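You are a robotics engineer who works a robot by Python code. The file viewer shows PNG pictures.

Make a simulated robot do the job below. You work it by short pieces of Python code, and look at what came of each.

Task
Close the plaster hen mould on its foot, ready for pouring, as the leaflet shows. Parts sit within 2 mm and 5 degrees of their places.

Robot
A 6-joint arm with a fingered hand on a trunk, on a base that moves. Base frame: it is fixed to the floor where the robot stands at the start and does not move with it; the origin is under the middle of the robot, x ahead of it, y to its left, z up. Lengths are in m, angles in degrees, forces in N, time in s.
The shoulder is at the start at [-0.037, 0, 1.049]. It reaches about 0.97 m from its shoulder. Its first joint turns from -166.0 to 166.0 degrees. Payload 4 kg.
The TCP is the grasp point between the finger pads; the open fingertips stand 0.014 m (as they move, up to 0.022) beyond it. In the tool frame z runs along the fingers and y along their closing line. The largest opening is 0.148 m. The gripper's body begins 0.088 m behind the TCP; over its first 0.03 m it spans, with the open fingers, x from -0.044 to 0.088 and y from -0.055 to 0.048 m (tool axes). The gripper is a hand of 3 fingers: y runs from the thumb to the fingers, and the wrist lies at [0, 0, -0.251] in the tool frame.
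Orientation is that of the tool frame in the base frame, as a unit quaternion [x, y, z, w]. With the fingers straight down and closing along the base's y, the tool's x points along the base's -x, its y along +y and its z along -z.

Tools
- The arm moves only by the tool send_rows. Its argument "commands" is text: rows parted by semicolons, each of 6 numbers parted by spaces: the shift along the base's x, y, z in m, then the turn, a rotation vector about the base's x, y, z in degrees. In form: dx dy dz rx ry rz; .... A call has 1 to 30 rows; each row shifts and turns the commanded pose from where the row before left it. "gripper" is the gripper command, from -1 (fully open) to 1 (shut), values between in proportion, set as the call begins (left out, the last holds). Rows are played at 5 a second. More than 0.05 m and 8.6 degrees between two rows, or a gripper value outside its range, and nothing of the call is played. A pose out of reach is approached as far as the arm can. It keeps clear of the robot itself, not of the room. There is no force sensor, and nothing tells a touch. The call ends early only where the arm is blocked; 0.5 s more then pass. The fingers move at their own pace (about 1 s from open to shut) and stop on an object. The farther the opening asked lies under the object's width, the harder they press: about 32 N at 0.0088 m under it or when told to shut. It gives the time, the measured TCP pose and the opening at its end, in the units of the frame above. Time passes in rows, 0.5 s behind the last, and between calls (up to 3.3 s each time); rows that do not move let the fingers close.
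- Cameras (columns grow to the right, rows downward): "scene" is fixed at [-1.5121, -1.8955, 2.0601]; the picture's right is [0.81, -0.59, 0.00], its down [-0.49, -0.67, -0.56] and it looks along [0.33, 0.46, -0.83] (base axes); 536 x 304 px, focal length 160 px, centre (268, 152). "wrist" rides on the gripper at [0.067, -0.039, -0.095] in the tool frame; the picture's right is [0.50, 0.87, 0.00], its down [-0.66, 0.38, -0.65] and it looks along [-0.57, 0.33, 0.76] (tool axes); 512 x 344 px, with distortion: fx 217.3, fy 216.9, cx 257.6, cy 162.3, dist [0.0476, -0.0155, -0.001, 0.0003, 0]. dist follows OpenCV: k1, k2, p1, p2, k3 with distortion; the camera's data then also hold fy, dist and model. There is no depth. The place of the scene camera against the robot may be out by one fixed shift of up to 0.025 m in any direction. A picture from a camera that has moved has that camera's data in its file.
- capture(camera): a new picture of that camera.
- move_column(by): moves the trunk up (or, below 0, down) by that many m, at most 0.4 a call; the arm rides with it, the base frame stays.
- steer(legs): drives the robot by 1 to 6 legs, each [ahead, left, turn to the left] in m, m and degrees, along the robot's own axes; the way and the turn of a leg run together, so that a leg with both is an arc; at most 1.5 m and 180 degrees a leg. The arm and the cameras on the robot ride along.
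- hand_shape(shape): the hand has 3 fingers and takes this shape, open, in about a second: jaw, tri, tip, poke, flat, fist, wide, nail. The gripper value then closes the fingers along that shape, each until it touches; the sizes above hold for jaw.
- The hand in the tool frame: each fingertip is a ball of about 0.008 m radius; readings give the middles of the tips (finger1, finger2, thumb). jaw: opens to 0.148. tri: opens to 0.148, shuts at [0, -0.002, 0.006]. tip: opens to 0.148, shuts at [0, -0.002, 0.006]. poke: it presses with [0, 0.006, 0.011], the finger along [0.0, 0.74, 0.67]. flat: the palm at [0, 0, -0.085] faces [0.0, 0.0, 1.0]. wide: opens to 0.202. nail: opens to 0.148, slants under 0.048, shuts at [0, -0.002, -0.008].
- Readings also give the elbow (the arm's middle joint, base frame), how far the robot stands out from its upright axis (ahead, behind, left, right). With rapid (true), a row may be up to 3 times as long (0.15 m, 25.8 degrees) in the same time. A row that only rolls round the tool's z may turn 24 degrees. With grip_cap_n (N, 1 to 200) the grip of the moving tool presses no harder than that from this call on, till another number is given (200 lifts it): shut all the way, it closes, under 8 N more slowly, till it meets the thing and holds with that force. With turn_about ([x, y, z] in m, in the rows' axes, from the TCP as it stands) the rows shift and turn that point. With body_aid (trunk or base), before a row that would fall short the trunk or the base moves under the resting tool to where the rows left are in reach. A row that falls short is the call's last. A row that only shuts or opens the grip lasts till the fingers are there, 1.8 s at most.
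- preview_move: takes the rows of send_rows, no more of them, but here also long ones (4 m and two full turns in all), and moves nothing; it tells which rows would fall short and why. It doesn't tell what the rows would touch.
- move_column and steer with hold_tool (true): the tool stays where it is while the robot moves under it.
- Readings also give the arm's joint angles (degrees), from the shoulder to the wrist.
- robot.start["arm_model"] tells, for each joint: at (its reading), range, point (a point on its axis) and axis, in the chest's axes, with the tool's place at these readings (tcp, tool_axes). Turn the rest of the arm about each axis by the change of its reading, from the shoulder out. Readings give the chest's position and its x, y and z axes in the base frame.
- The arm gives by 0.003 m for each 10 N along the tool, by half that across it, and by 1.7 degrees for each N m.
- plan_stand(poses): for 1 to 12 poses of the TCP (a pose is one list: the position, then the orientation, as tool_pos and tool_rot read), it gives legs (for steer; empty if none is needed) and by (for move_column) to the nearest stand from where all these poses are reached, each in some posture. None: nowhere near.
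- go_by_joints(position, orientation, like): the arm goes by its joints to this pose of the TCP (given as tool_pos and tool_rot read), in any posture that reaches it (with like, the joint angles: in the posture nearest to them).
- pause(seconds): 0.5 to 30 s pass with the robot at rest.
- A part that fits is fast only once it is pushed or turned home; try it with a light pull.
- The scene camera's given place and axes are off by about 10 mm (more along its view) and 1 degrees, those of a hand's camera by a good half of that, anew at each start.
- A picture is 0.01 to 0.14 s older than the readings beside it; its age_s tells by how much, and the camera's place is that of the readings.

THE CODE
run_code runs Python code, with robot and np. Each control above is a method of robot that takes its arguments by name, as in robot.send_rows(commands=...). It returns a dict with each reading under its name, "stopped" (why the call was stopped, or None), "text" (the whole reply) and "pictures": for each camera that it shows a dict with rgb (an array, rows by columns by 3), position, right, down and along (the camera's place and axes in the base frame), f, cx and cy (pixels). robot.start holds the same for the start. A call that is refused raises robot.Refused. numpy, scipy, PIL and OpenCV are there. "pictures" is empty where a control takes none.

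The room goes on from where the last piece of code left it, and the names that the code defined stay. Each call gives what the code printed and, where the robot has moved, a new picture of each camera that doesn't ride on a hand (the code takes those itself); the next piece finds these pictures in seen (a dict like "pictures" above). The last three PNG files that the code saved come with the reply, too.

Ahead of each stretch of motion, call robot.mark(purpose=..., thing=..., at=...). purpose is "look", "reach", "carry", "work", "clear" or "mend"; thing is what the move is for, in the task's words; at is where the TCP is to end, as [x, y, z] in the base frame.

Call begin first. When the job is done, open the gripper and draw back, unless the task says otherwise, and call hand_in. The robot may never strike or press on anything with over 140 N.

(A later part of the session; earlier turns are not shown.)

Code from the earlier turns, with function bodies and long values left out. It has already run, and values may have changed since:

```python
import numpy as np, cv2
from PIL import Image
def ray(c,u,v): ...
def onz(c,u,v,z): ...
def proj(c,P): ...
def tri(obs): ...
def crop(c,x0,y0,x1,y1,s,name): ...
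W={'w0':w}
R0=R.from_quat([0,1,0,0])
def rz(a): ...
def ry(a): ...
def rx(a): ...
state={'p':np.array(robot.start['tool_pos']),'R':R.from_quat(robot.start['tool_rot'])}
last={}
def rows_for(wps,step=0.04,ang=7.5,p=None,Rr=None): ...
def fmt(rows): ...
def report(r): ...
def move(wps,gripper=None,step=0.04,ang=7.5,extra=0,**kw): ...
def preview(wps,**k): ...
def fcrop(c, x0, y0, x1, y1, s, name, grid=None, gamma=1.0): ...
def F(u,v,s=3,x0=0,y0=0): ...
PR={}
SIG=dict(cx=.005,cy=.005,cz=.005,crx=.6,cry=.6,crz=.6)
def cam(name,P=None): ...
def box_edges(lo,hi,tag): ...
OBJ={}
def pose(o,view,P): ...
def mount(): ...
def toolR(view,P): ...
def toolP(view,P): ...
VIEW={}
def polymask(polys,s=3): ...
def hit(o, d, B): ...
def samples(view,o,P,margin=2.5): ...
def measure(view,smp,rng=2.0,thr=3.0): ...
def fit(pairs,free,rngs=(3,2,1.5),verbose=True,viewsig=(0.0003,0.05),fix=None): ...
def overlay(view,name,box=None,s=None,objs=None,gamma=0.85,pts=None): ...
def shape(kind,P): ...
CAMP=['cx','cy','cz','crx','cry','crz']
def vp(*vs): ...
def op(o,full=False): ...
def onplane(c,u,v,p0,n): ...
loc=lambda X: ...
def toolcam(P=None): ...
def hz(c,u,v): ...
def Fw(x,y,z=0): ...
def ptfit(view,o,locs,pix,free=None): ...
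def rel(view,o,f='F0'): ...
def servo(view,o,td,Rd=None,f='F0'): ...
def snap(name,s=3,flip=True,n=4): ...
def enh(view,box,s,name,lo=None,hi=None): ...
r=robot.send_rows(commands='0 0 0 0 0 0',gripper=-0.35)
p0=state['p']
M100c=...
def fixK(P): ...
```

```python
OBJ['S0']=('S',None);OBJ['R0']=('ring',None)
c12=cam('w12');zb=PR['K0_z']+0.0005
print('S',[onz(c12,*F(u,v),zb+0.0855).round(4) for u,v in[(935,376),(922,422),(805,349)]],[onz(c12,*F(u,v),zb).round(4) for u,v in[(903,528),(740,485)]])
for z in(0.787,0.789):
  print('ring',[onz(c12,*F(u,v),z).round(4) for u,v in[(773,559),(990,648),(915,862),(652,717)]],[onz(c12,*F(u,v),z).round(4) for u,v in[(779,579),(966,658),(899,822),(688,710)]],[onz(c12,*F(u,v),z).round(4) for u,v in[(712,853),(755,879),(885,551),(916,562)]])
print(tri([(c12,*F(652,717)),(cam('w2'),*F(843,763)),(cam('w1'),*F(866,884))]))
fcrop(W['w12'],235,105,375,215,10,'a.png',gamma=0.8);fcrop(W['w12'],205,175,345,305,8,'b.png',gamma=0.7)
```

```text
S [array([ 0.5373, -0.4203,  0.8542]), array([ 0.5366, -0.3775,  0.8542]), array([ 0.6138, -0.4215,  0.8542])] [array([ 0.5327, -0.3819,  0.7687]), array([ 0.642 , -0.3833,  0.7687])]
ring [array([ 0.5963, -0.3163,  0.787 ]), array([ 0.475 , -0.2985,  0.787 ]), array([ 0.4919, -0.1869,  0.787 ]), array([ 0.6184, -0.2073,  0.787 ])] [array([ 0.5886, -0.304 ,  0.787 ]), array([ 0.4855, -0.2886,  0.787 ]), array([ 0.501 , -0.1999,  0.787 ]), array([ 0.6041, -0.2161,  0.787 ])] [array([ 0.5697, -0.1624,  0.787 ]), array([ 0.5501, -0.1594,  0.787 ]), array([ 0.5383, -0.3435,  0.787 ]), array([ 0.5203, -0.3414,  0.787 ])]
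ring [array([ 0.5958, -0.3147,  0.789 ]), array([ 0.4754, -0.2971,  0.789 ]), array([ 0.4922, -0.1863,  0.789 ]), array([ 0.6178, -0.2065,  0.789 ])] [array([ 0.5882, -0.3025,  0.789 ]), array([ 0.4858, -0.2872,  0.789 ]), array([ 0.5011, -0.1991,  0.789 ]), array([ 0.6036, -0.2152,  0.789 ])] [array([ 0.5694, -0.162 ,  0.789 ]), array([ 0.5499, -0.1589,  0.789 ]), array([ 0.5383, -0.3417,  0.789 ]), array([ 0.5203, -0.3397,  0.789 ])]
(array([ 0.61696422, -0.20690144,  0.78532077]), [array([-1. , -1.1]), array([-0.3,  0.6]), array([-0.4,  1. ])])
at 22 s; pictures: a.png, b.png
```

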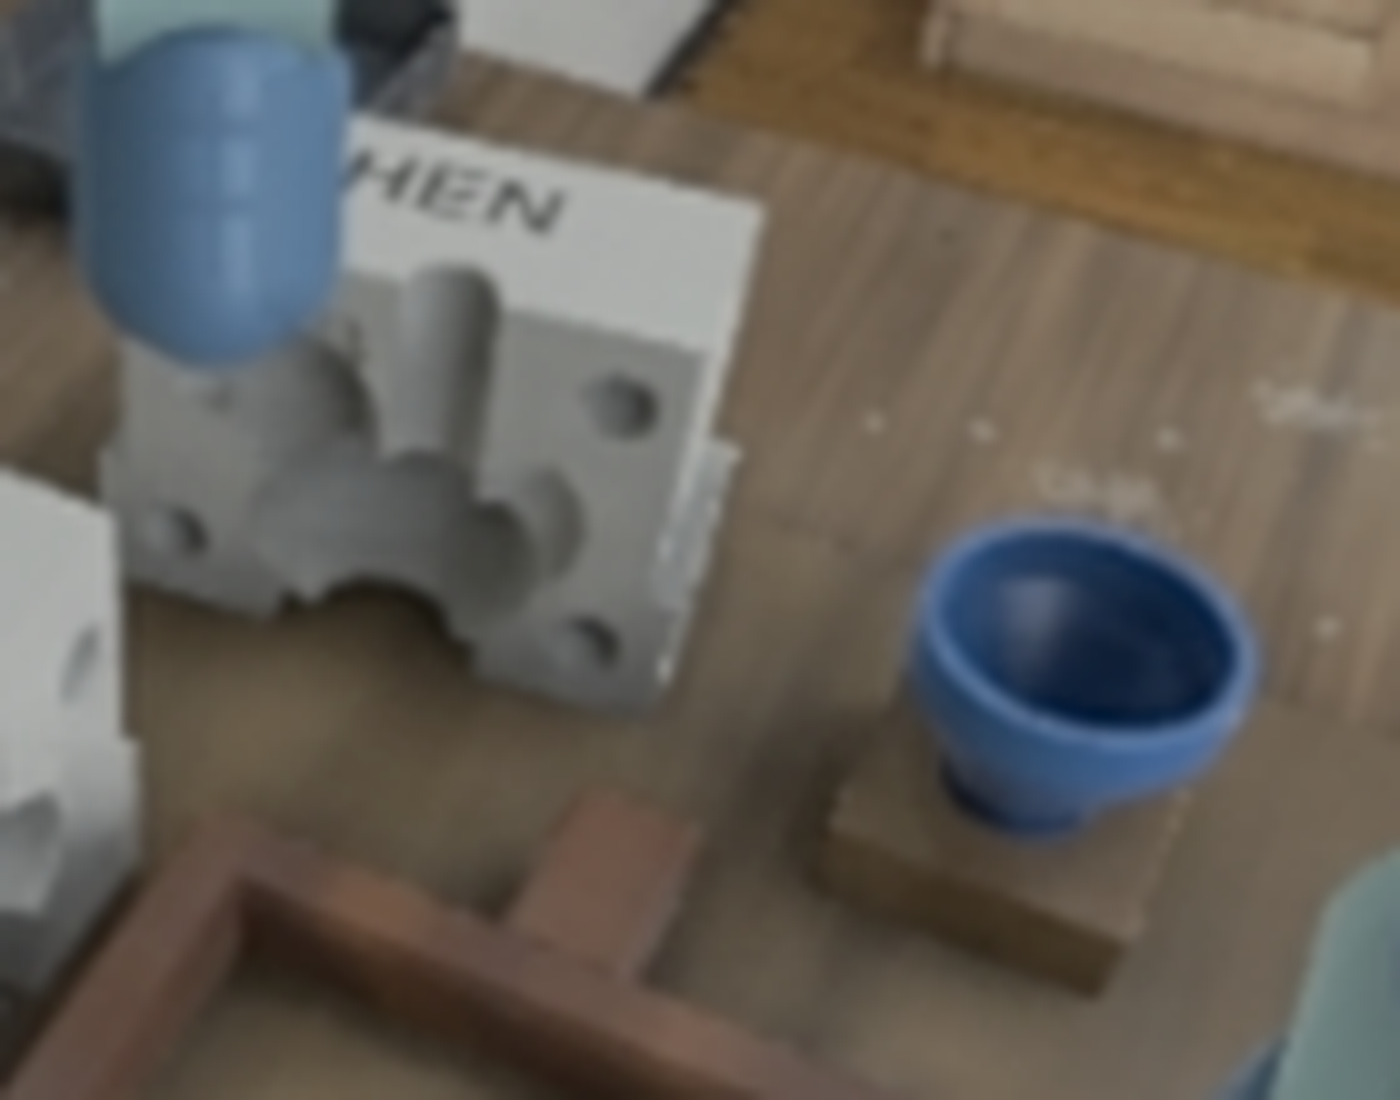

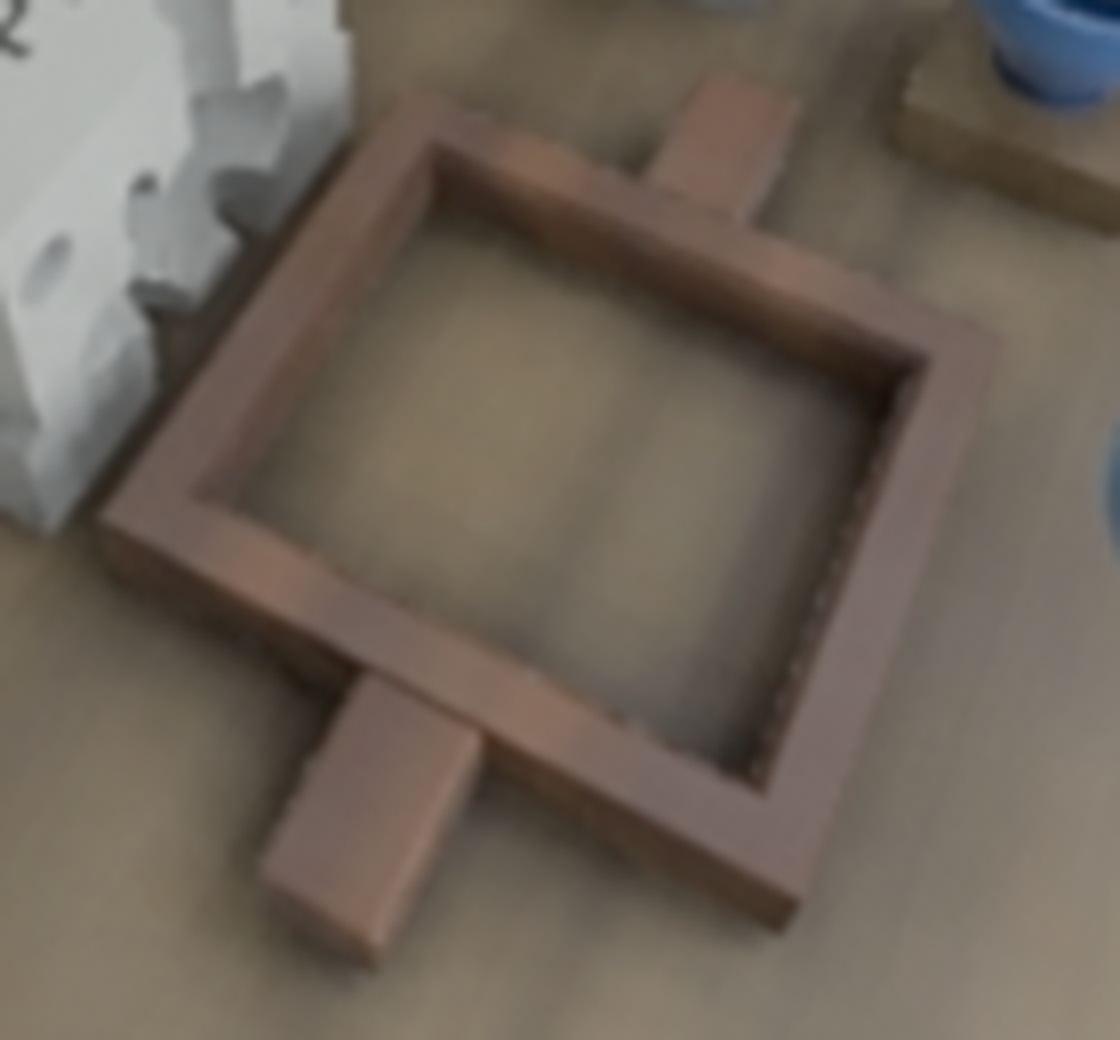

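```python
move([(np.array([0.58,-0.33,0.935]),rz(-160)*R0)],ang=8.4)
c=snap('w13')
_shape1=shape
def shape(kind,P):
    if kind=='ring':
        a,b,ia,ib,h,tw,tl,td=[P[k] for k in('ra','rb','ria','rib','rh','rtw','rtl','rtd')]
        B=[((-a,-b,0),(-ia,b,h)),((ia,-b,0),(a,b,h)),((-a,-b,0),(a,-ib,h)),((-a,ib,0),(a,b,h)),((-tw,b,td),(tw,tl,h-td)),((-tw,-tl,td),(tw,-b,h-td))]
        E=[]
        for nm,p,q in box_edges(np.array([-a,-b,0]),np.array([a,b,h]),'o'):
            if nm[2]=='y':
                m1=p.copy();m1[0]=-tw-.001;m2=p.copy();m2[0]=tw+.001;E+=[(nm,p,m1),(nm,m2,q)]
            else:E.append((nm,p,q))
        E+=[x for x in box_edges(np.array([-ia,-ib,0]),np.array([ia,ib,h]),'i') if 'z+' in x[0]]
        E+=[x for x in box_edges(*map(np.array,B[4]),'t') if 'y-' not in x[0]]+[x for x in box_edges(*map(np.array,B[5]),'s') if 'y+' not in x[0]]
        return B,E
    return _shape1(kind,P)
PR.update(ra=.063,rb=.055,ria=.052,rib=.044,rh=.018,rtw=.0095,rtl=.091,rtd=.001,R0_x=.5452,R0_y=-.2522,R0_z=.7685,R0_rz=-8.7)
PR.update(S0_x=.587,S0_y=-.380,S0_z=.7685,S0_rz=-0.8)
VIEW['w12']=dict(objs=['S0','R0'],mask=M100c);VIEW['w13']=dict(objs=['S0','R0'],mask=M100c)
overlay('w12','a.png');overlay('w13','b.png')
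```

```text
t 23.8 pos [0.5803, -0.3291, 0.9349] rot [0.985, 0.172, 0.0, -0.004] gap 0.0977 stopped None J [29.6, 54.6, 0.0, 31.9, 5.4, 84.9, 40.5]
err mm [ 0.3  0.9 -0.1] deg [ 0.45  0.08 -0.19]
a.png w12 [206, 105, 341, 307] 5
b.png w13 [135, 150, 440, 344] 4
at 24 s; pictures: scene, w13.png, a.png, b.png
```

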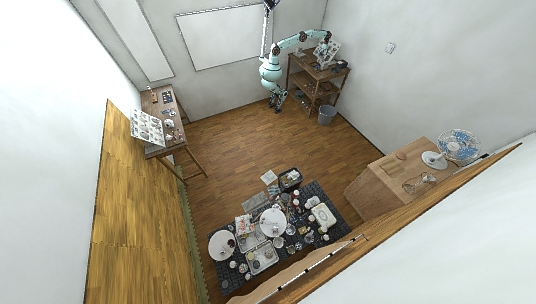

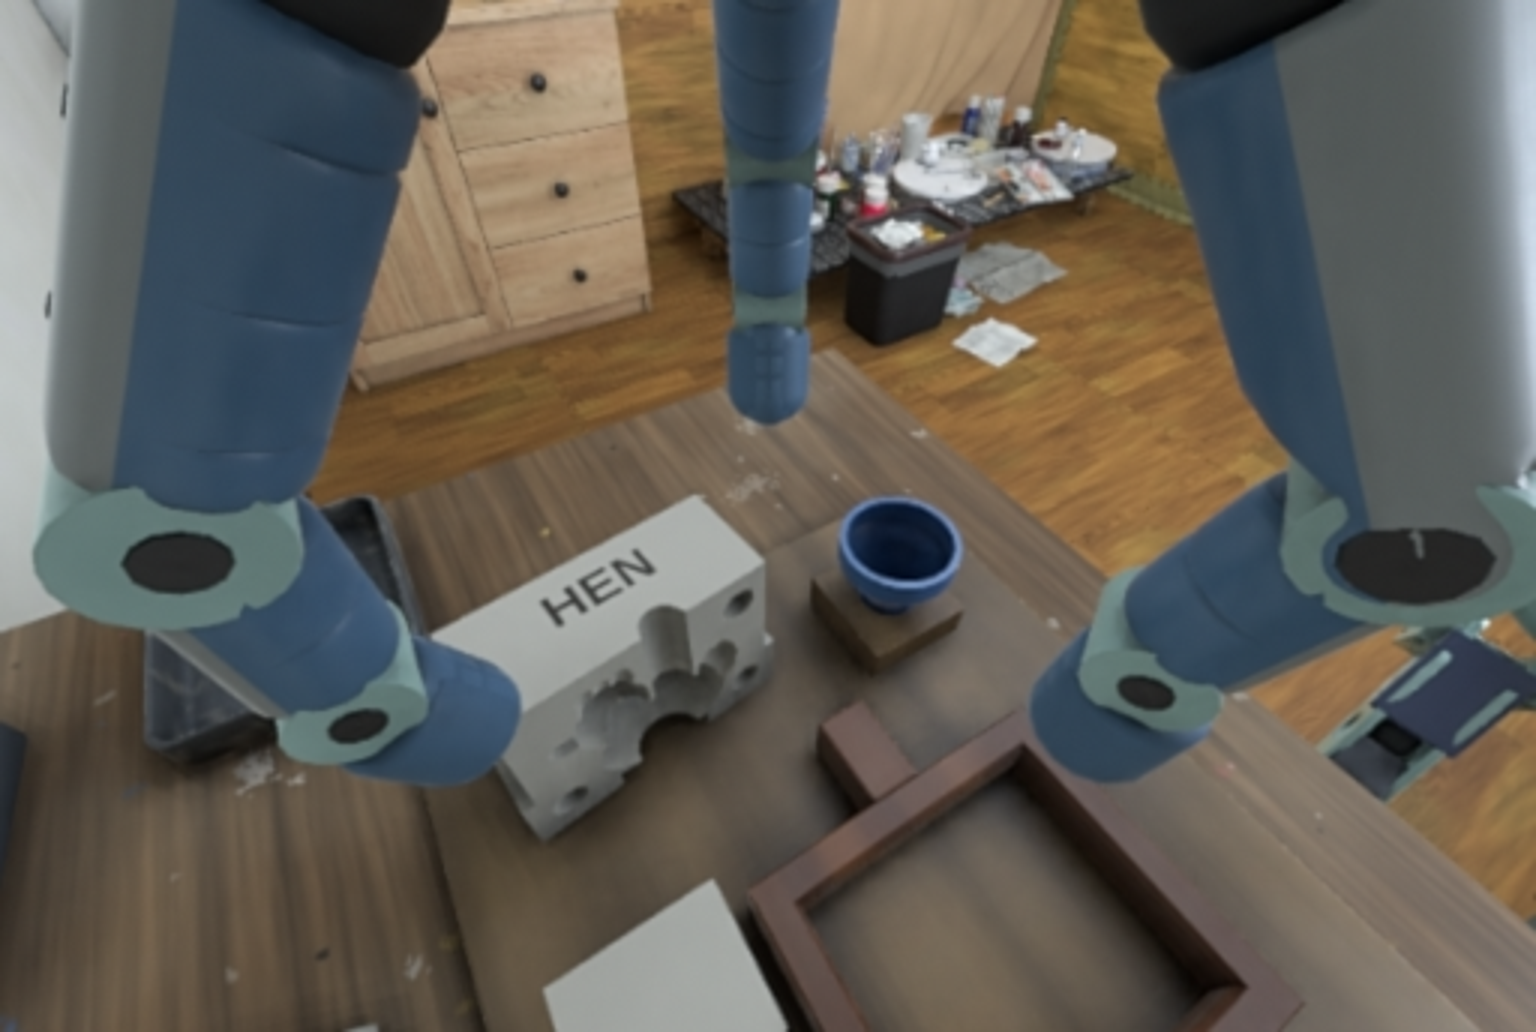

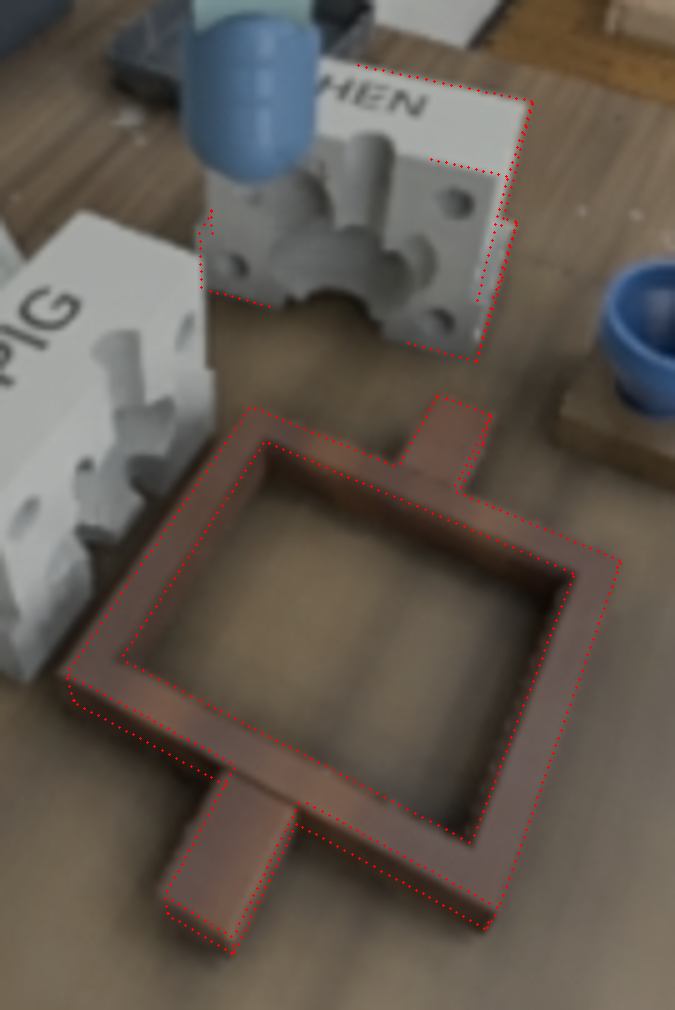

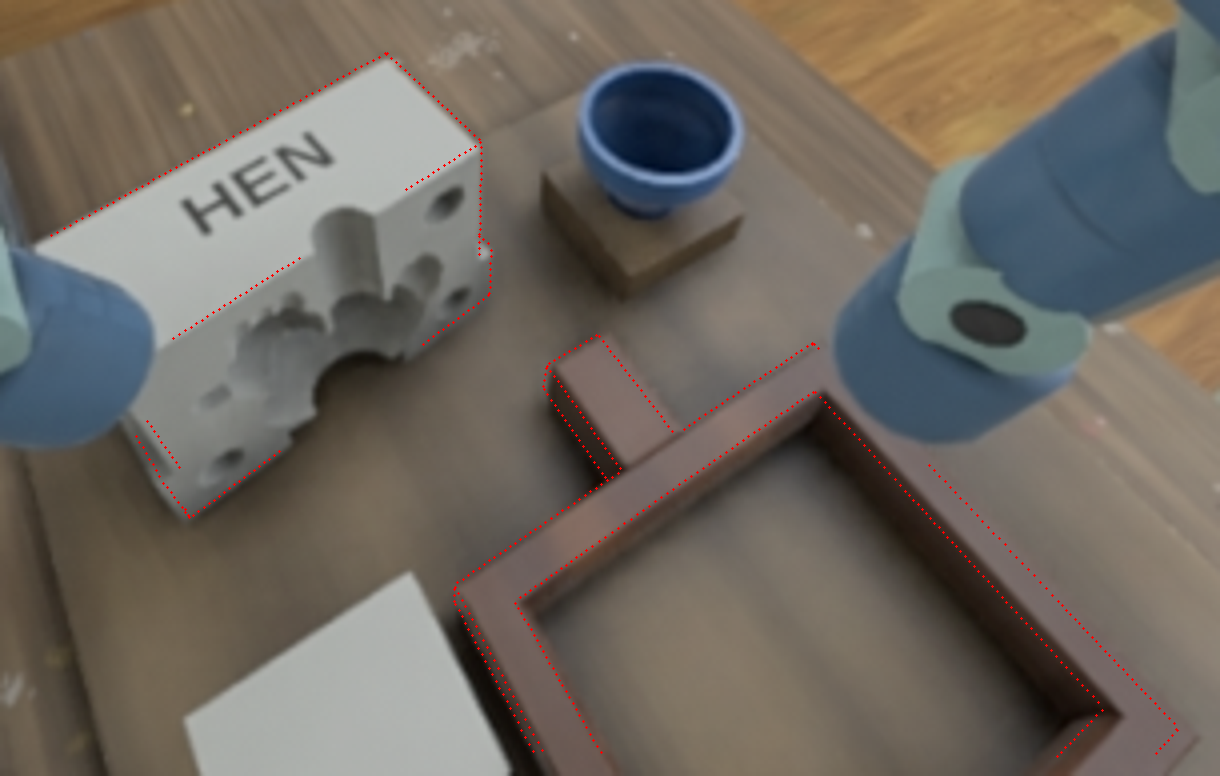

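```python
PR.update(rh=.021,rtd=.002,R0_x=.546,R0_y=-.251,R0_z=.7675)
SIG.update(rtd=0.0007,rh=0.002)
for v in('w1','w2'): VIEW[v]['objs']=['F0','K0','R0']
rsk=['o:x-z-','o:x+z-','o:y-z-','o:y+z-','t:x-z-','t:x+z-','t:y+z-','s:x-z-','s:x+z-','s:y-z-']
for v in('w1','w2','w12','w13'): VIEW[v].setdefault('skip',{})['R0']=rsk
VIEW['w12']['skip']['S0']=['l:y+z-','u:x-z+','u:x-y+','l:x-z+','l:x-y+','l:x-z-'];VIEW['w13']['skip']['S0']=['l:y+z-','u:x+y+','l:x+y+']
RP=['ra','rb','ria','rib','rtw','rtl','rtd']
fit([(v,'R0') for v in('w1','w2','w12','w13')],op('R0')+RP,rngs=(4,3,2),verbose=False)
VS=('w0','w1','w2','w3','w4')
allpairs=[(v,o) for v in VS for o in('F0','K0')]+[('w6','F0'),('w7','F0')]+[(v,'R0') for v in('w1','w2','w12','w13')]+[(v,'S0') for v in('w12','w13')]+[(v,o) for v in('w10','w11') for o in('F0','K1')]
def fixA(P): P['K1_z']=P['F0_z'];P['S0_z']=P['K0_z']
fit(allpairs,CAMP+op('F0')+op('K0')+op('R0')+['S0_x','S0_y','S0_rz','K1_x','K1_y','K1_rz']+RP+['fa','fb','fh','ha','ht','hh','he','he2','hs','ba','bb','bh']+vp(*VS,'w6','w7','w10','w11','w12','w13'),rngs=(2.5,1.5),viewsig=(0.0007,0.1),fix=fixA)
print({k:round(float(PR[k]),4) for k in vp('w1','w2','w12','w13')})
rel('w11','K1')
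overlay('w12','a.png');overlay('w13','b.png');overlay('w2','c.png',objs=['R0'])
```

```text
R0_x=0.5446(0.0001) R0_y=-0.2503(0.0001) R0_z=0.7686(0.0002) R0_rz=-8.9752(0.0659) ra=0.0623(0.0001) rb=0.0553(0.0001) ria=0.0521(0.0002) rib=0.0447(0.0001) rtw=0.0099(0.0001) rtl=0.0906(0.0002) rtd=0.0018(0.0004)
cx=0.0030(0.0005) cy=-0.0005(0.0022) cz=-0.0005(0.0024) crx=0.0052(0.0666) cry=-0.2078(0.0786) crz=0.1303(0.0891) F0_x=0.5758(0.0006) F0_y=0.1342(0.0005) F0_z=0.7871(0.0032) F0_rz=-2.1459(0.1091) K0_x=0.6083(0.0004) K0_y=-0.1414(0.0004) K0_z=0.7700(0.0032) K0_rz=0.2374(0.1212) R0_x=0.5442(0.0004) R0_y=-0.2505(0.0004) R0_z=0.7704(0.0033) R0_rz=-8.8909(0.1251) S0_x=0.5880(0.0006) S0_y=-0.3790(0.0007) S0_rz=-1.7012(0.2299) K1_x=0.5766(0.0006) K1_y=0.1342(0.0005) K1_rz=-2.2172(0.1323) ra=0.0632(0.0002) rb=0.0552(0.0002) ria=0.0525(0.0002) rib=0.0446(0.0002) rtw=0.0107(0.0001) rtl=0.0904(0.0004) rtd=0.0015(0.0005) fa=0.0650(0.0001) fb=0.0849(0.0002) fh=0.0240(0.0001) ha=0.0501(0.0001) ht=0.0423(0.0001) hh=0.0856(0.0004) he=0.0050(0.0001) he2=0.0051(0.0004) hs=0.0299(0.0012) ba=0.0197(0.0001) bb=0.0198(0.0001) bh=0.0087(0.0002)
('w0', 'F0') n 159 mad 0.07 f:x-y+ -0.4
('w0', 'K0') n 18 mad 0.10 
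('w1', 'F0') n 79 mad 0.04 f:x+y- 0.4
('w1', 'K0') n 72 mad 0.08 
('w2', 'F0') n 81 mad 0.07 
('w2', 'K0') n 186 mad 0.06 
('w3', 'F0') n 146 mad 0.07 
('w3', 'K0') n 187 mad 0.06 
('w4', 'F0') n 103 mad 0.12 f:x-y- -0.5
('w4', 'K0') n 210 mad 0.06 
('w6', 'F0') n 170 mad 0.07 
('w7', 'F0') n 174 mad 0.06 
('w1', 'R0') n 166 mad 0.10 
('w2', 'R0') n 229 mad 0.10 
('w12', 'R0') n 367 mad 0.17 s:x+z+ 0.8 s:x-z+ 1.1
('w13', 'R0') n 260 mad 0.18 i:x+z+ -0.5 o:y+z+ 0.7 o:y-z+ 0.4 s:x+z+ 1.0 s:x-z+ -0.6
('w12', 'S0') n 51 mad 0.08 l:x+y+ -1.2
('w13', 'S0') n 126 mad 0.06 
('w10', 'F0') n 218 mad 0.06 
('w10', 'K1') n 179 mad 0.06 
('w11', 'F0') n 272 mad 0.15 b:x-z+ -0.4 f:x-y+ -0.8
('w11', 'K1') n 134 mad 0.11 
{'w1_x': 0.0004, 'w1_y': 0.0003, 'w1_z': -0.0002, 'w1_rx': 0.0321, 'w1_ry': -0.0561, 'w1_rz': 0.0232, 'w2_x': 0.0006, 'w2_y': 0.0007, 'w2_z': 0.0004, 'w2_rx': 0.0458, 'w2_ry': -0.0575, 'w2_rz': -0.0941, 'w12_x': -0.0006, 'w12_y': 0.0001, 'w12_z': -0.0002, 'w12_rx': -0.0019, 'w12_ry': 0.0704, 'w12_rz': 0.0191, 'w13_x': 0.0002, 'w13_y': -0.0002, 'w13_z': 0.0005, 'w13_rx': -0.0213, 'w13_ry': 0.006, 'w13_rz': -0.0108}
K1 in F0 [ 0.8 -0.   0. ] [ 0.    0.   -0.07]
a.png w12 [205, 105, 342, 308] 5
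b.png w13 [136, 152, 446, 344] 4
c.png w2 [205, 241, 381, 344] 8
at 24 s; pictures: a.png, b.png, c.png
```

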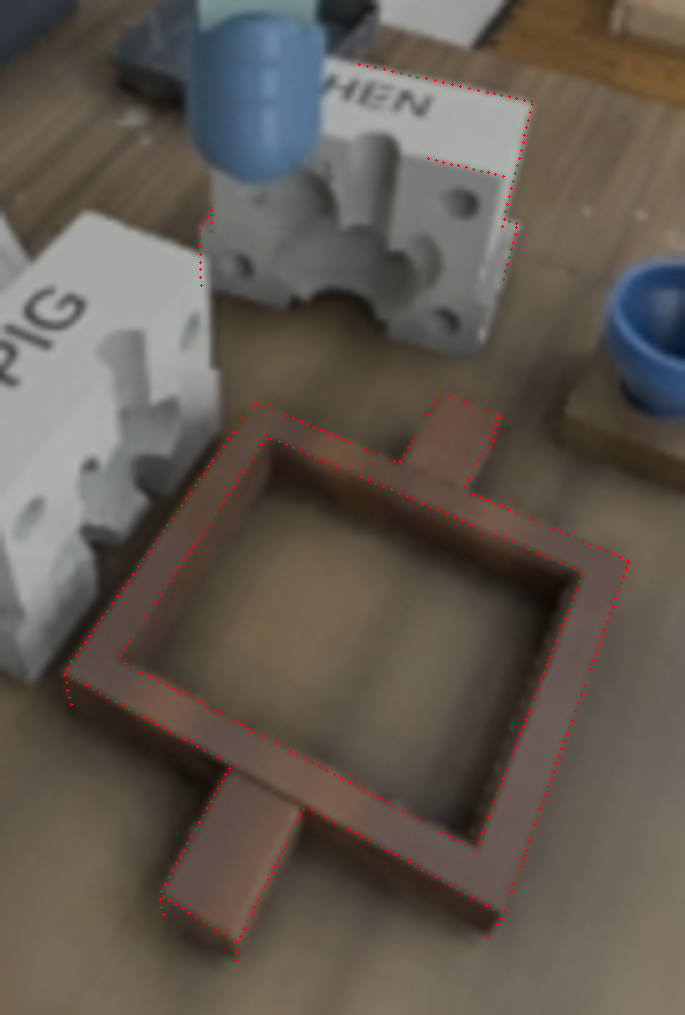

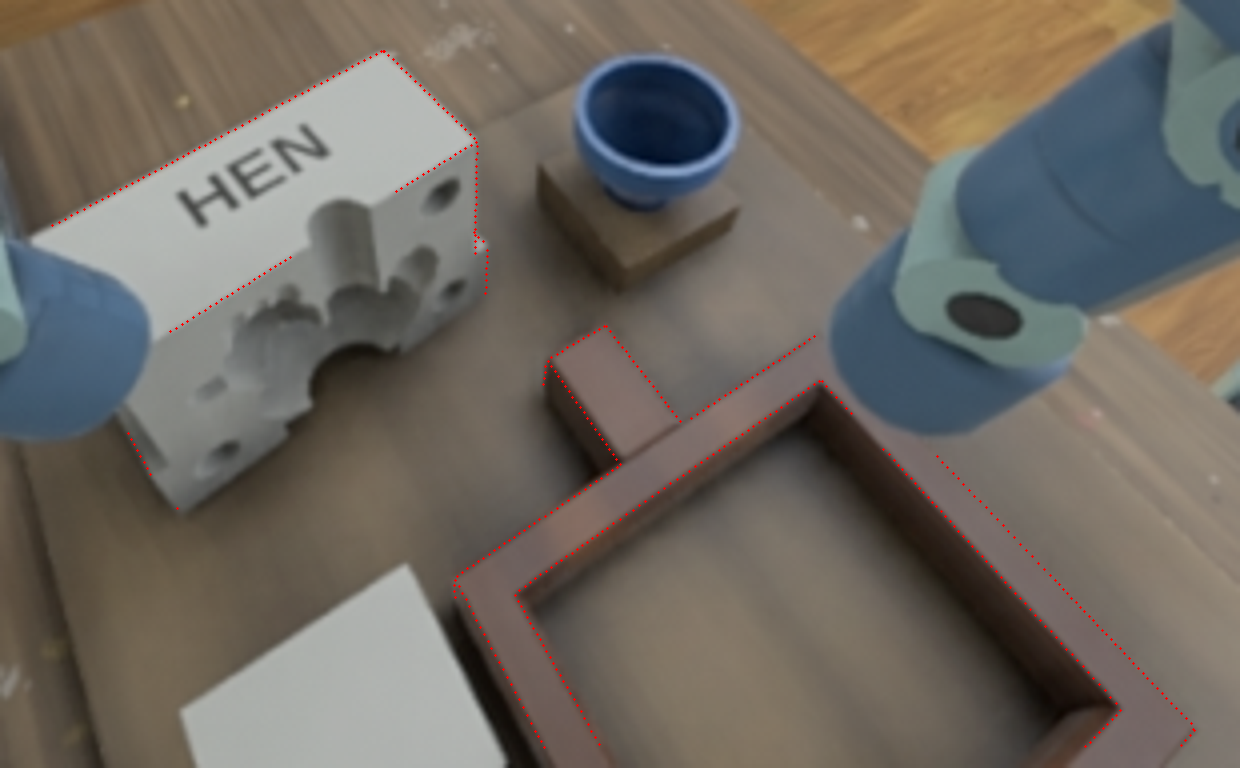

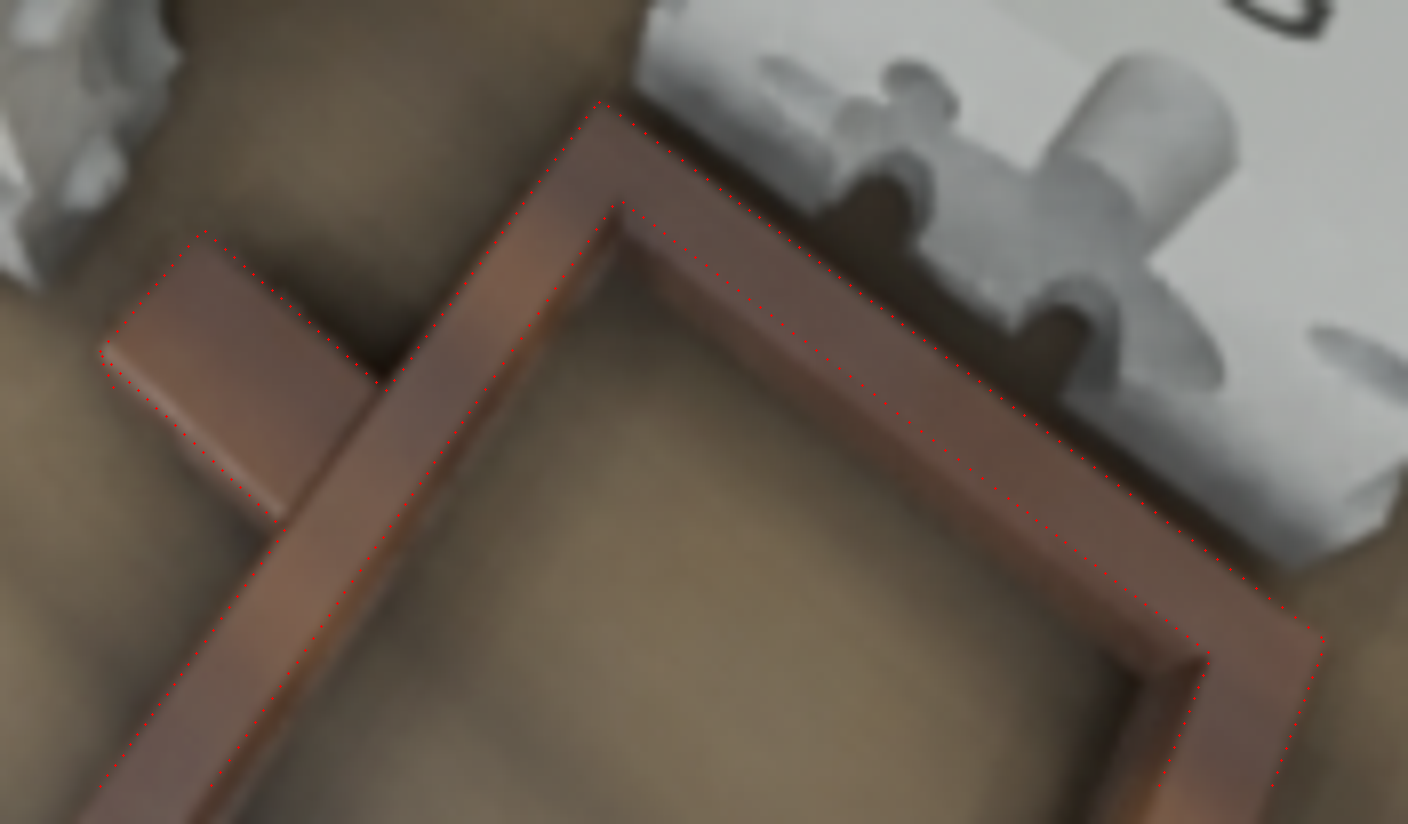

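```python
Sy=PR['S0_rz'];So=np.array([PR['S0_x'],PR['S0_y'],0])
gS=So+rz(Sy).apply([0.007,-0.0305,0]);gS[2]=0.8465;QS=rz(Sy-180)*R0
print(gS,last['r']['text'])
preview([(gS+[0,0,0.04],QS),(gS,QS)])
print(robot.plan_stand(poses=[list(gS+[0,0,0.05])+list(QS.as_quat()),list(gS)+list(QS.as_quat()),[0.582,0.065,0.865]+list(QS.as_quat())])['text'])
for tl in (5,10,15):
    ax=np.array([-0.41,-0.63,0]);ax/=np.linalg.norm(ax)
    Qt=rz(Sy)*ry(-tl)*rz(-180)*R0
    print(tl,Qt.apply([0,0,1]).round(2));preview([(gS+[0,0,0.04],Qt),(gS,Qt)])
```

```text
[ 0.59407018 -0.40965375  0.8465    ] time_s: 23.8
tool_pos: [0.5803, -0.3291, 0.9349]
tool_rot: [0.985, 0.172, 0.0, -0.004]
finger_gap: 0.0977
shape: jaw
fingertips: [[0.0502, 0.0289, 0.0062], [-0.0492, 0.0298, 0.006], [0.0, -0.0577, 0.0061]]
joint angles: [29.6, 54.6, 0.0, 31.9, 5.4, 84.9, 40.5]
elbow: [0.2778, -0.1633, 1.1813]
joints allow a turn about the tool's z of: [130.0, -210.0]
trunk travel left (down, up): [-0.2, 0.117]
robot x, y, heading: [-0.0005, 0.0016, -0.0]
stands out: [0.661, 0.309, 0.358, 0.398]
chest position: [-0.0672, 0.0005, 1.0538]
chest axes: [[0.9839, 0.0, -0.1788], [0.0, 1.0, -0.0001], [0.1788, 0.0001, 0.9839]]
would fall short: row 1, 2 (row 1: the arm is stretched; short by 0.069 m and 15.0 degrees; no clear posture reaches the last pose from here; it does with the base 0.1 m ahead and 0.0 to the left; it does with the tool turned by [-1.0, -30.0, 0.0] degrees about the base axes; with body_aid the robot looks for a place from which the rows are in reach)
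fingertips at the last pose, as now bent (base frame): [[0.644, -0.44, 0.84], [0.544, -0.438, 0.84], [0.596, -0.351, 0.841]]
legs: [[0.075, -0.15, 0.0]]
by: 0.1
5 [ 0.09 -0.   -1.  ]
would fall short: row 1, 2 (row 1: the arm is stretched; short by 0.049 m and 11.0 degrees; the last pose is in reach with the trunk moved by 0.1 m; with body_aid the robot looks for a place from which the rows are in reach)
fingertips at the last pose, as now bent (base frame): [[0.644, -0.44, 0.845], [0.544, -0.438, 0.836], [0.597, -0.351, 0.841]]
10 [ 0.17 -0.01 -0.98]
every row is in reach
fingertips at the last pose, as now bent (base frame): [[0.644, -0.44, 0.849], [0.545, -0.438, 0.832], [0.597, -0.351, 0.841]]
15 [ 0.26 -0.01 -0.97]
every row is in reach
fingertips at the last pose, as now bent (base frame): [[0.643, -0.439, 0.854], [0.547, -0.437, 0.828], [0.598, -0.351, 0.841]]
at 24 s; pictures: scene
```

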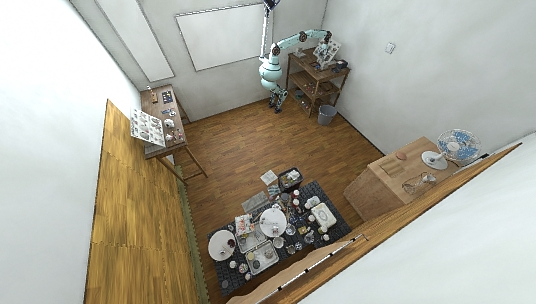

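```python
def rectify(view,o,origin,ex,ey,nx,ny,res=0.00012,gamma=0.8):
    t,Q=pose(o,view,PR);u,v=np.meshgrid(np.arange(int(nx/res))*res,np.arange(int(ny/res))*res)
    X=np.array(origin)+u[...,None]*np.array(ex)+v[...,None]*np.array(ey)
    uv=proj(cam(view),t+Q.apply(X.reshape(-1,3))).reshape(*u.shape,2).astype(np.float32)
    im=cv2.remap(W[view]['rgb'],uv[...,0],uv[...,1],cv2.INTER_CUBIC)
    return (255*(im/255.)**gamma).astype(np.uint8)
ims=[]
for v in('w13','w12'):
    im=rectify(v,'S0',(-0.06,0,0.095),(1,0,0),(0,0,-1),0.12,0.10,res=0.00016)
    for x in range(-50,51,10): cv2.line(im,(int((x+60)/.16),0),(int((x+60)/.16),12),(255,0,0),1);cv2.putText(im,str(x),(int((x+60)/.16)-8,26),0,0.4,(255,0,0))
    for z in range(0,91,10): cv2.line(im,(0,int((95-z)/.16)),(12,int((95-z)/.16)),(255,0,0),1);cv2.putText(im,str(z),(14,int((95-z)/.16)+4),0,0.4,(255,0,0))
    cv2.circle(im,(int(67/.16),int((95-70)/.16)),int(4/.16),(0,255,0),1)
    ims.append(im)
Image.fromarray(np.hstack(ims)).save('a.png')
```

```text
at 24 s; pictures: a.png
```

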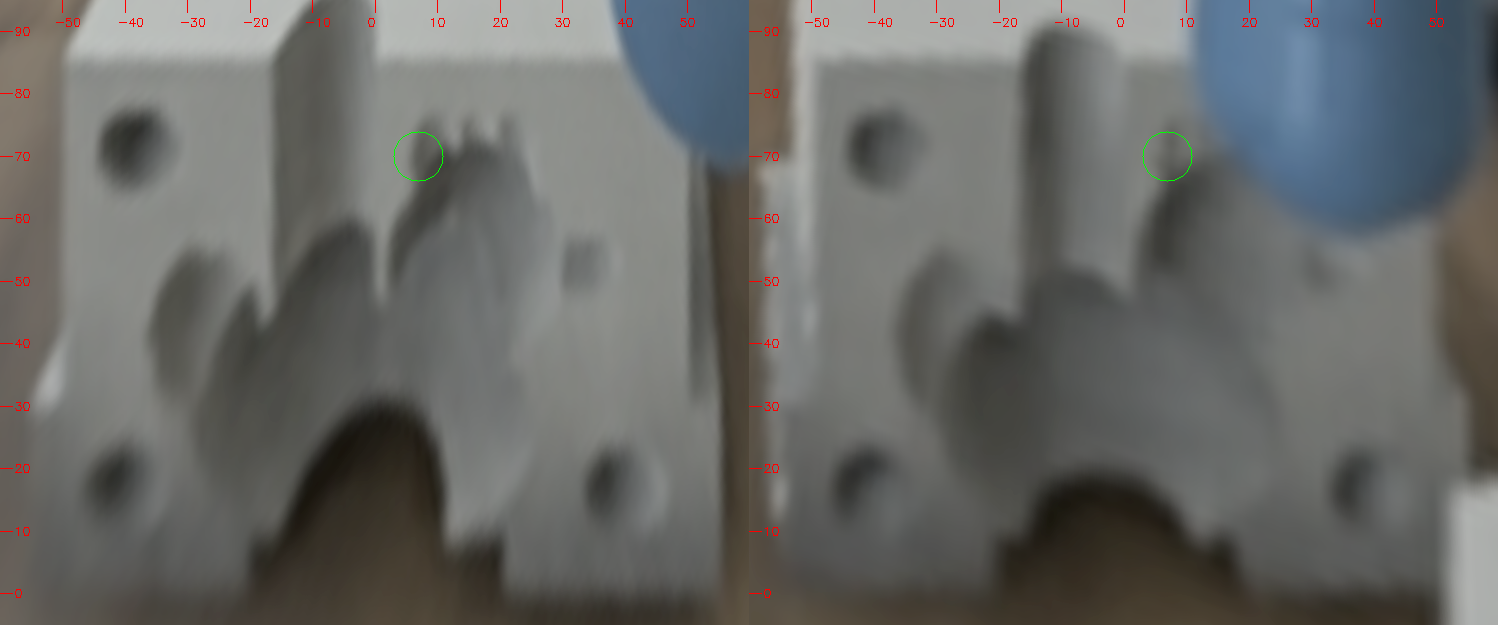

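```python
QS=rz(Sy)*ry(-11)*rz(-180)*R0
gS=So+rz(Sy).apply([0.004,-0.0310,0]);gS[2]=0.846
wps=[(gS+[-0.004,0.012,0.058],rz(Sy)*ry(-9)*rz(-176)*R0,0.03),(gS+[0,0,0.035],QS,0.02)]
preview(wps+[(gS,QS)])
move(wps,ang=7)
c=snap('w14')
VIEW['w14']=dict(objs=['S0'],mask=M100c,skip={'S0':['l:y+z-','u:x+y+','l:x+y+','u:x-y+','l:x-y+','l:x+z+']})
OBJ['S1']=('S',None);PR.update({k.replace('S0','S1'):PR[k] for k in op('S0')});VIEW['w14']['objs']=['S1'];VIEW['w14']['skip']['S1']=VIEW['w14']['skip']['S0']
fit([('w14','S1')],op('S1'),rngs=(4,2,1.5));overlay('w14','a.png')
```

```text
every row is in reach
fingertips at the last pose, as now bent (base frame): [[0.641, -0.44, 0.85], [0.543, -0.438, 0.831], [0.595, -0.352, 0.84]]
t 25.2 pos [0.5898, -0.4102, 0.8832] rot [0.995, -0.014, 0.096, 0.0] gap 0.0977 stopped None J [36.3, 60.6, 0.0, 30.4, 13.0, 71.9, 53.2]
err mm [-1.3 -0.1  2.2] deg [ 0.15 -0.02  0.1 ]
S1_x=0.5865(0.0001) S1_y=-0.3790(0.0001) S1_z=0.7705(0.0002) S1_rz=-1.7108(0.0890)
('w14', 'S1') n 242 mad 0.14 u:x+y- -0.4
a.png w14 [194, 131, 344, 322] 5
at 25 s; pictures: scene, w14.png, a.png
```

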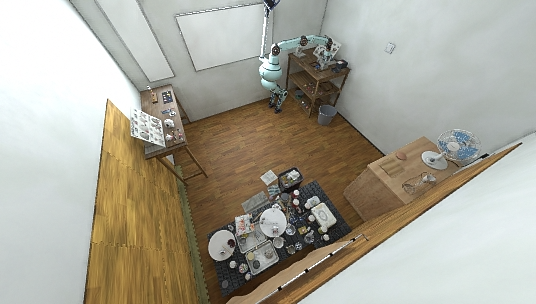

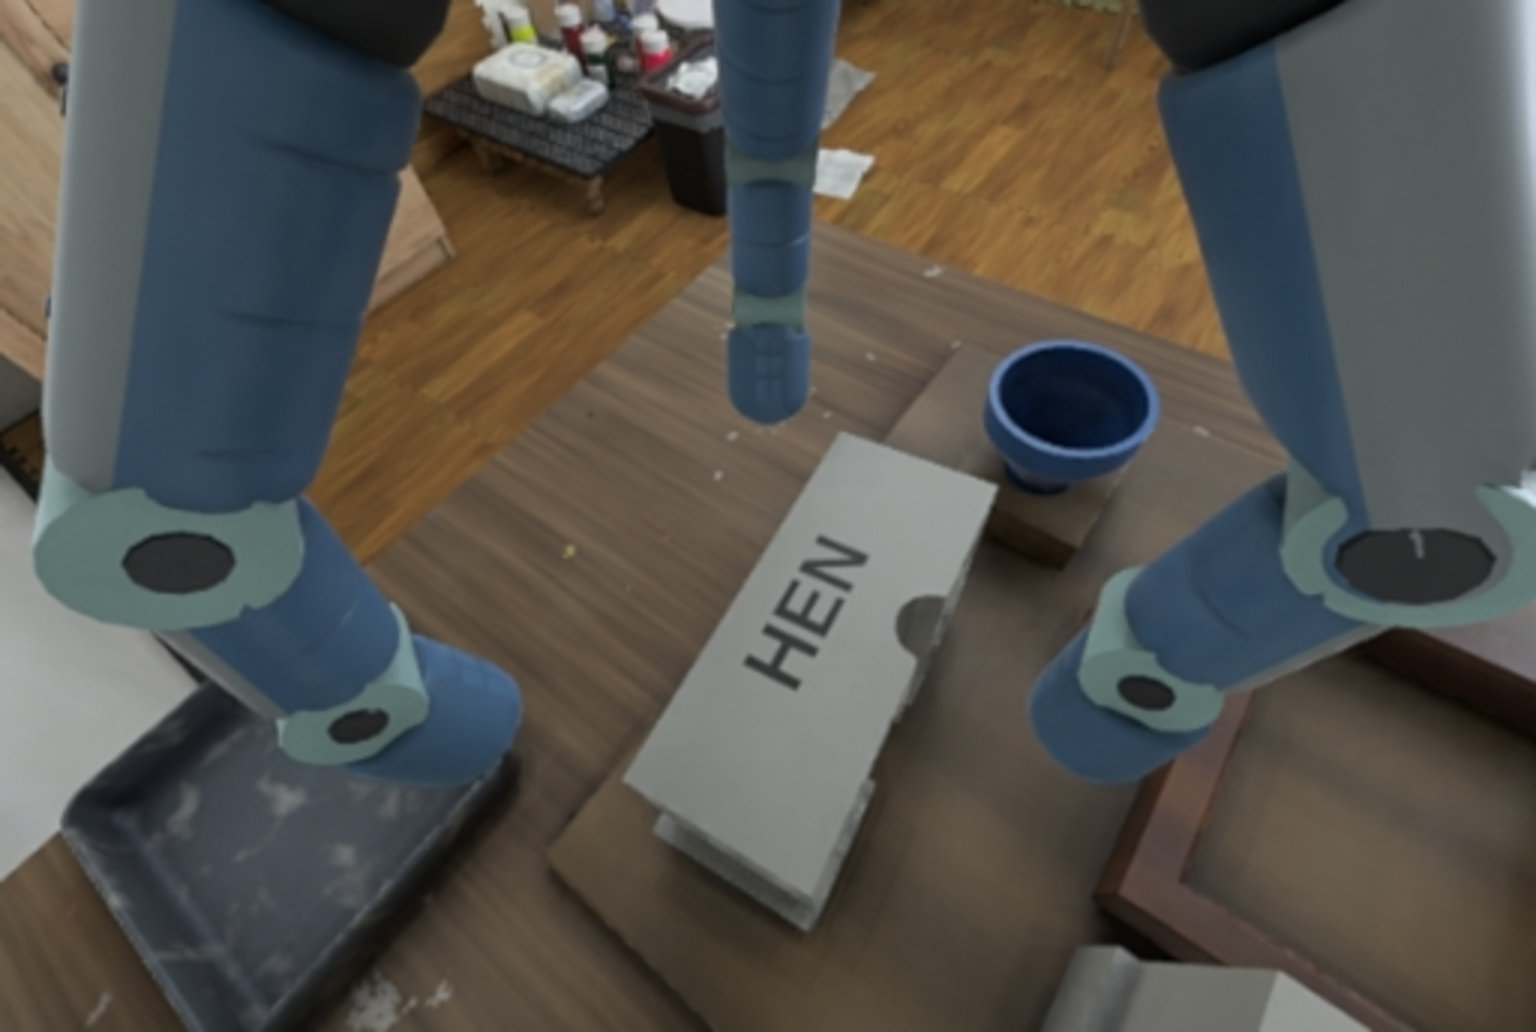

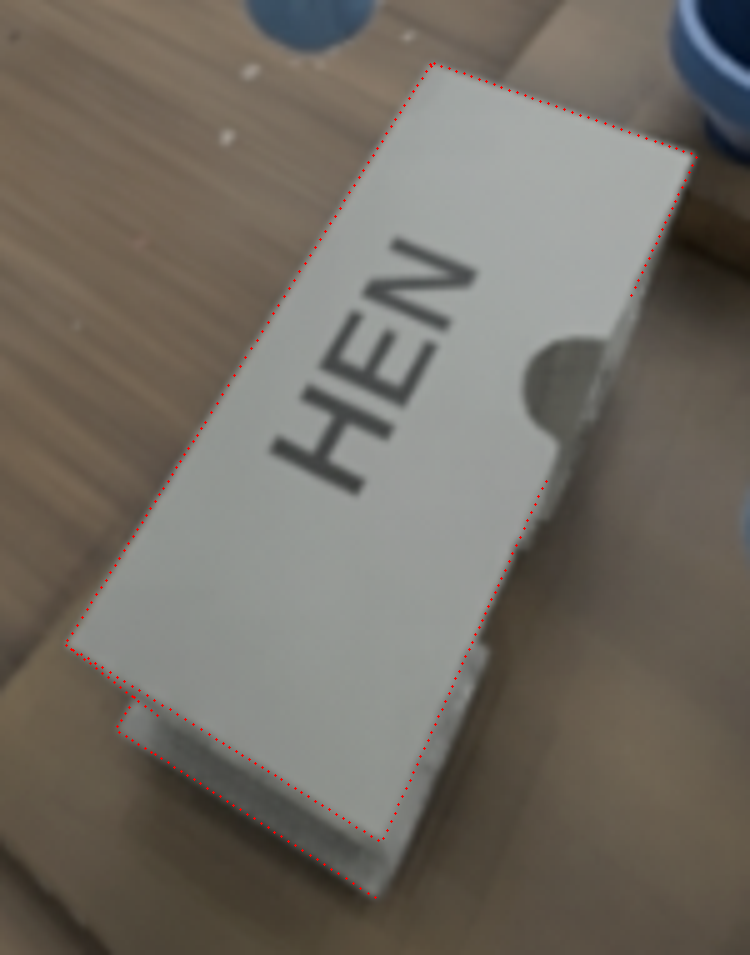

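```python
gS=gS+[-0.0003,-0.0005,-0.001]
move([(gS,QS,0.012)])
r=robot.send_rows(commands='0 0 0 0 0 0; 0 0 0 0 0 0; 0 0 0 0 0 0',gripper=1,grip_cap_n=25);report(r);print(r['fingertips'])
c=snap('w15')
```

```text
t 26.5 pos [0.5912, -0.41, 0.8451] rot [0.995, -0.014, 0.096, 0.0] gap 0.0977 stopped None J [36.0, 62.1, 0.0, 33.5, 13.3, 67.4, 52.4]
err mm [0.4 0.6 0.1] deg [ 0.15 -0.02  0.1 ]
t 29.0 pos [0.591, -0.4101, 0.8455] rot [0.995, -0.014, 0.096, -0.001] gap 0.0557 stopped None J [36.0, 62.1, 0.0, 33.5, 13.2, 67.3, 52.4]
[[0.0324, 0.0186, 0.0059], [-0.0275, 0.0175, 0.0068], [-0.0003, -0.0382, 0.0062]]
at 29 s; pictures: scene, w15.png
```

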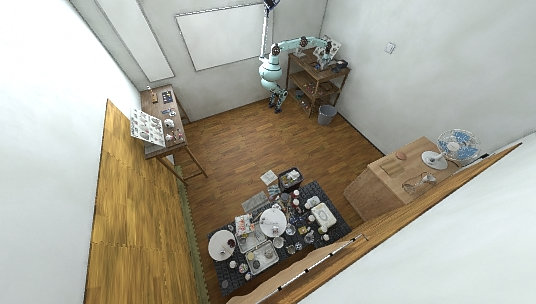

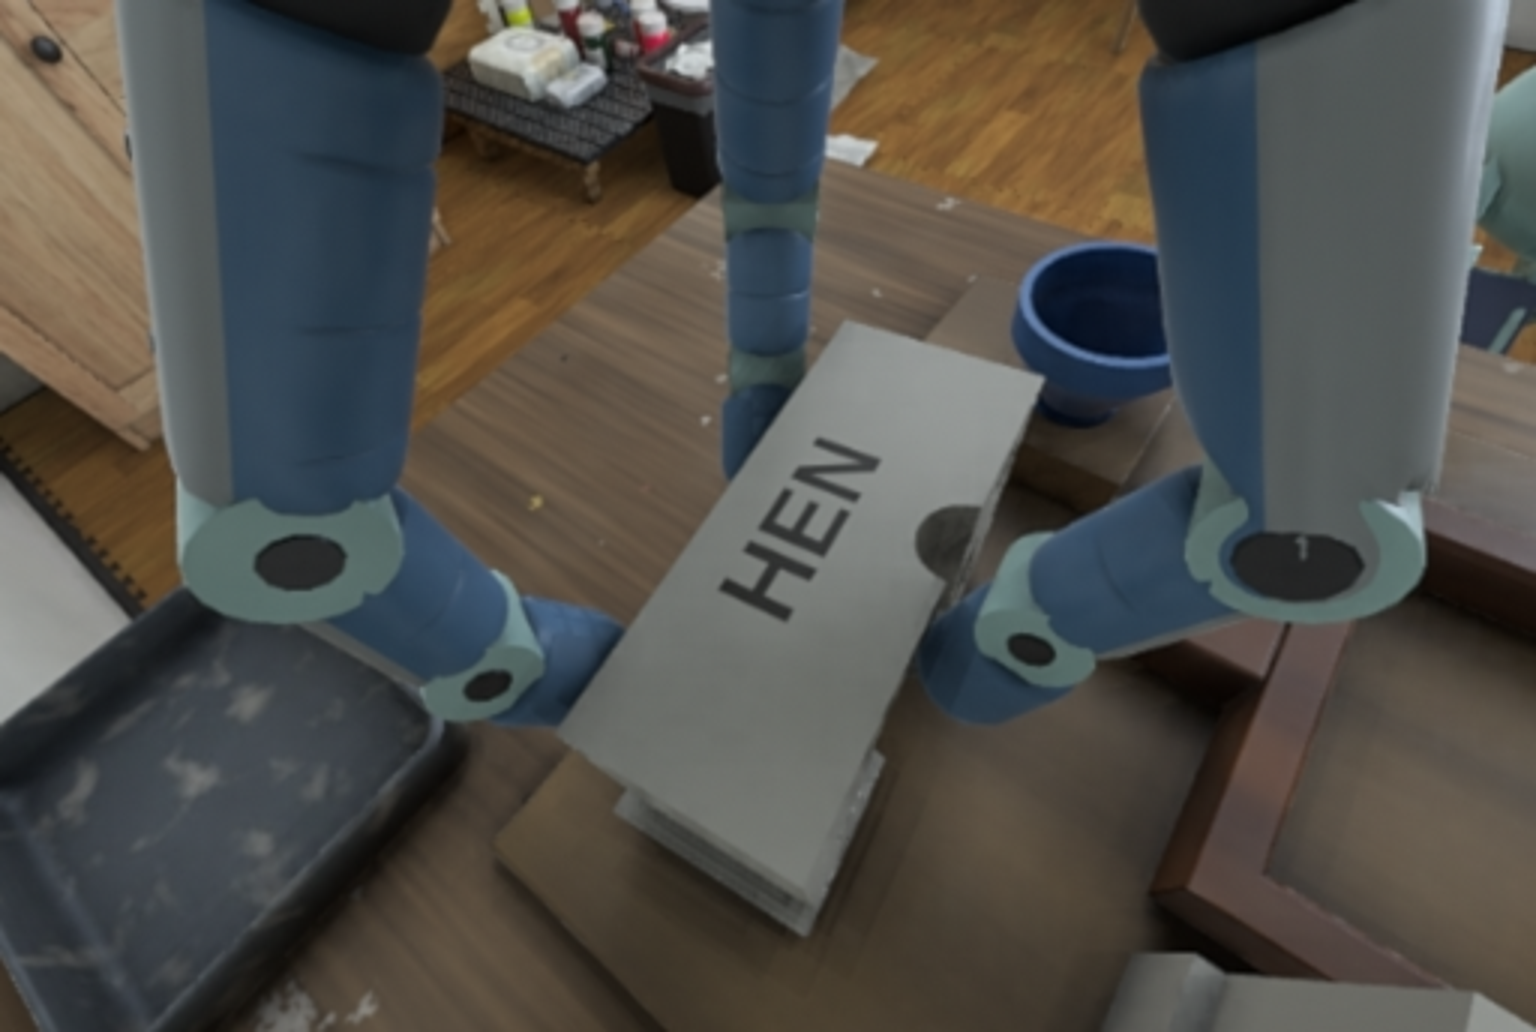

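```python
robot.mark(purpose='carry',thing='second hen mould half (with sockets)',at=[0.579,0.066,0.864])
p0=state['p']
move([(p0+[0,0,0.008],QS,0.008),(p0+[-0.002,0.002,0.03],QS,0.012)])
print(last['r']['fingertips'])
c=snap('w16')
```

```text
t 30.3 pos [0.5894, -0.4076, 0.875] rot [0.995, -0.014, 0.096, 0.0] gap 0.0457 stopped None J [36.2, 59.4, 0.0, 34.0, 13.1, 69.5, 52.7]
err mm [0.6 1.  0. ] deg [ 0.15 -0.02  0.1 ]
[[0.0136, 0.0131, 0.001], [-0.0099, 0.0133, 0.0021], [-0.0003, -0.0382, 0.0062]]
at 30 s; pictures: scene, w16.png
```

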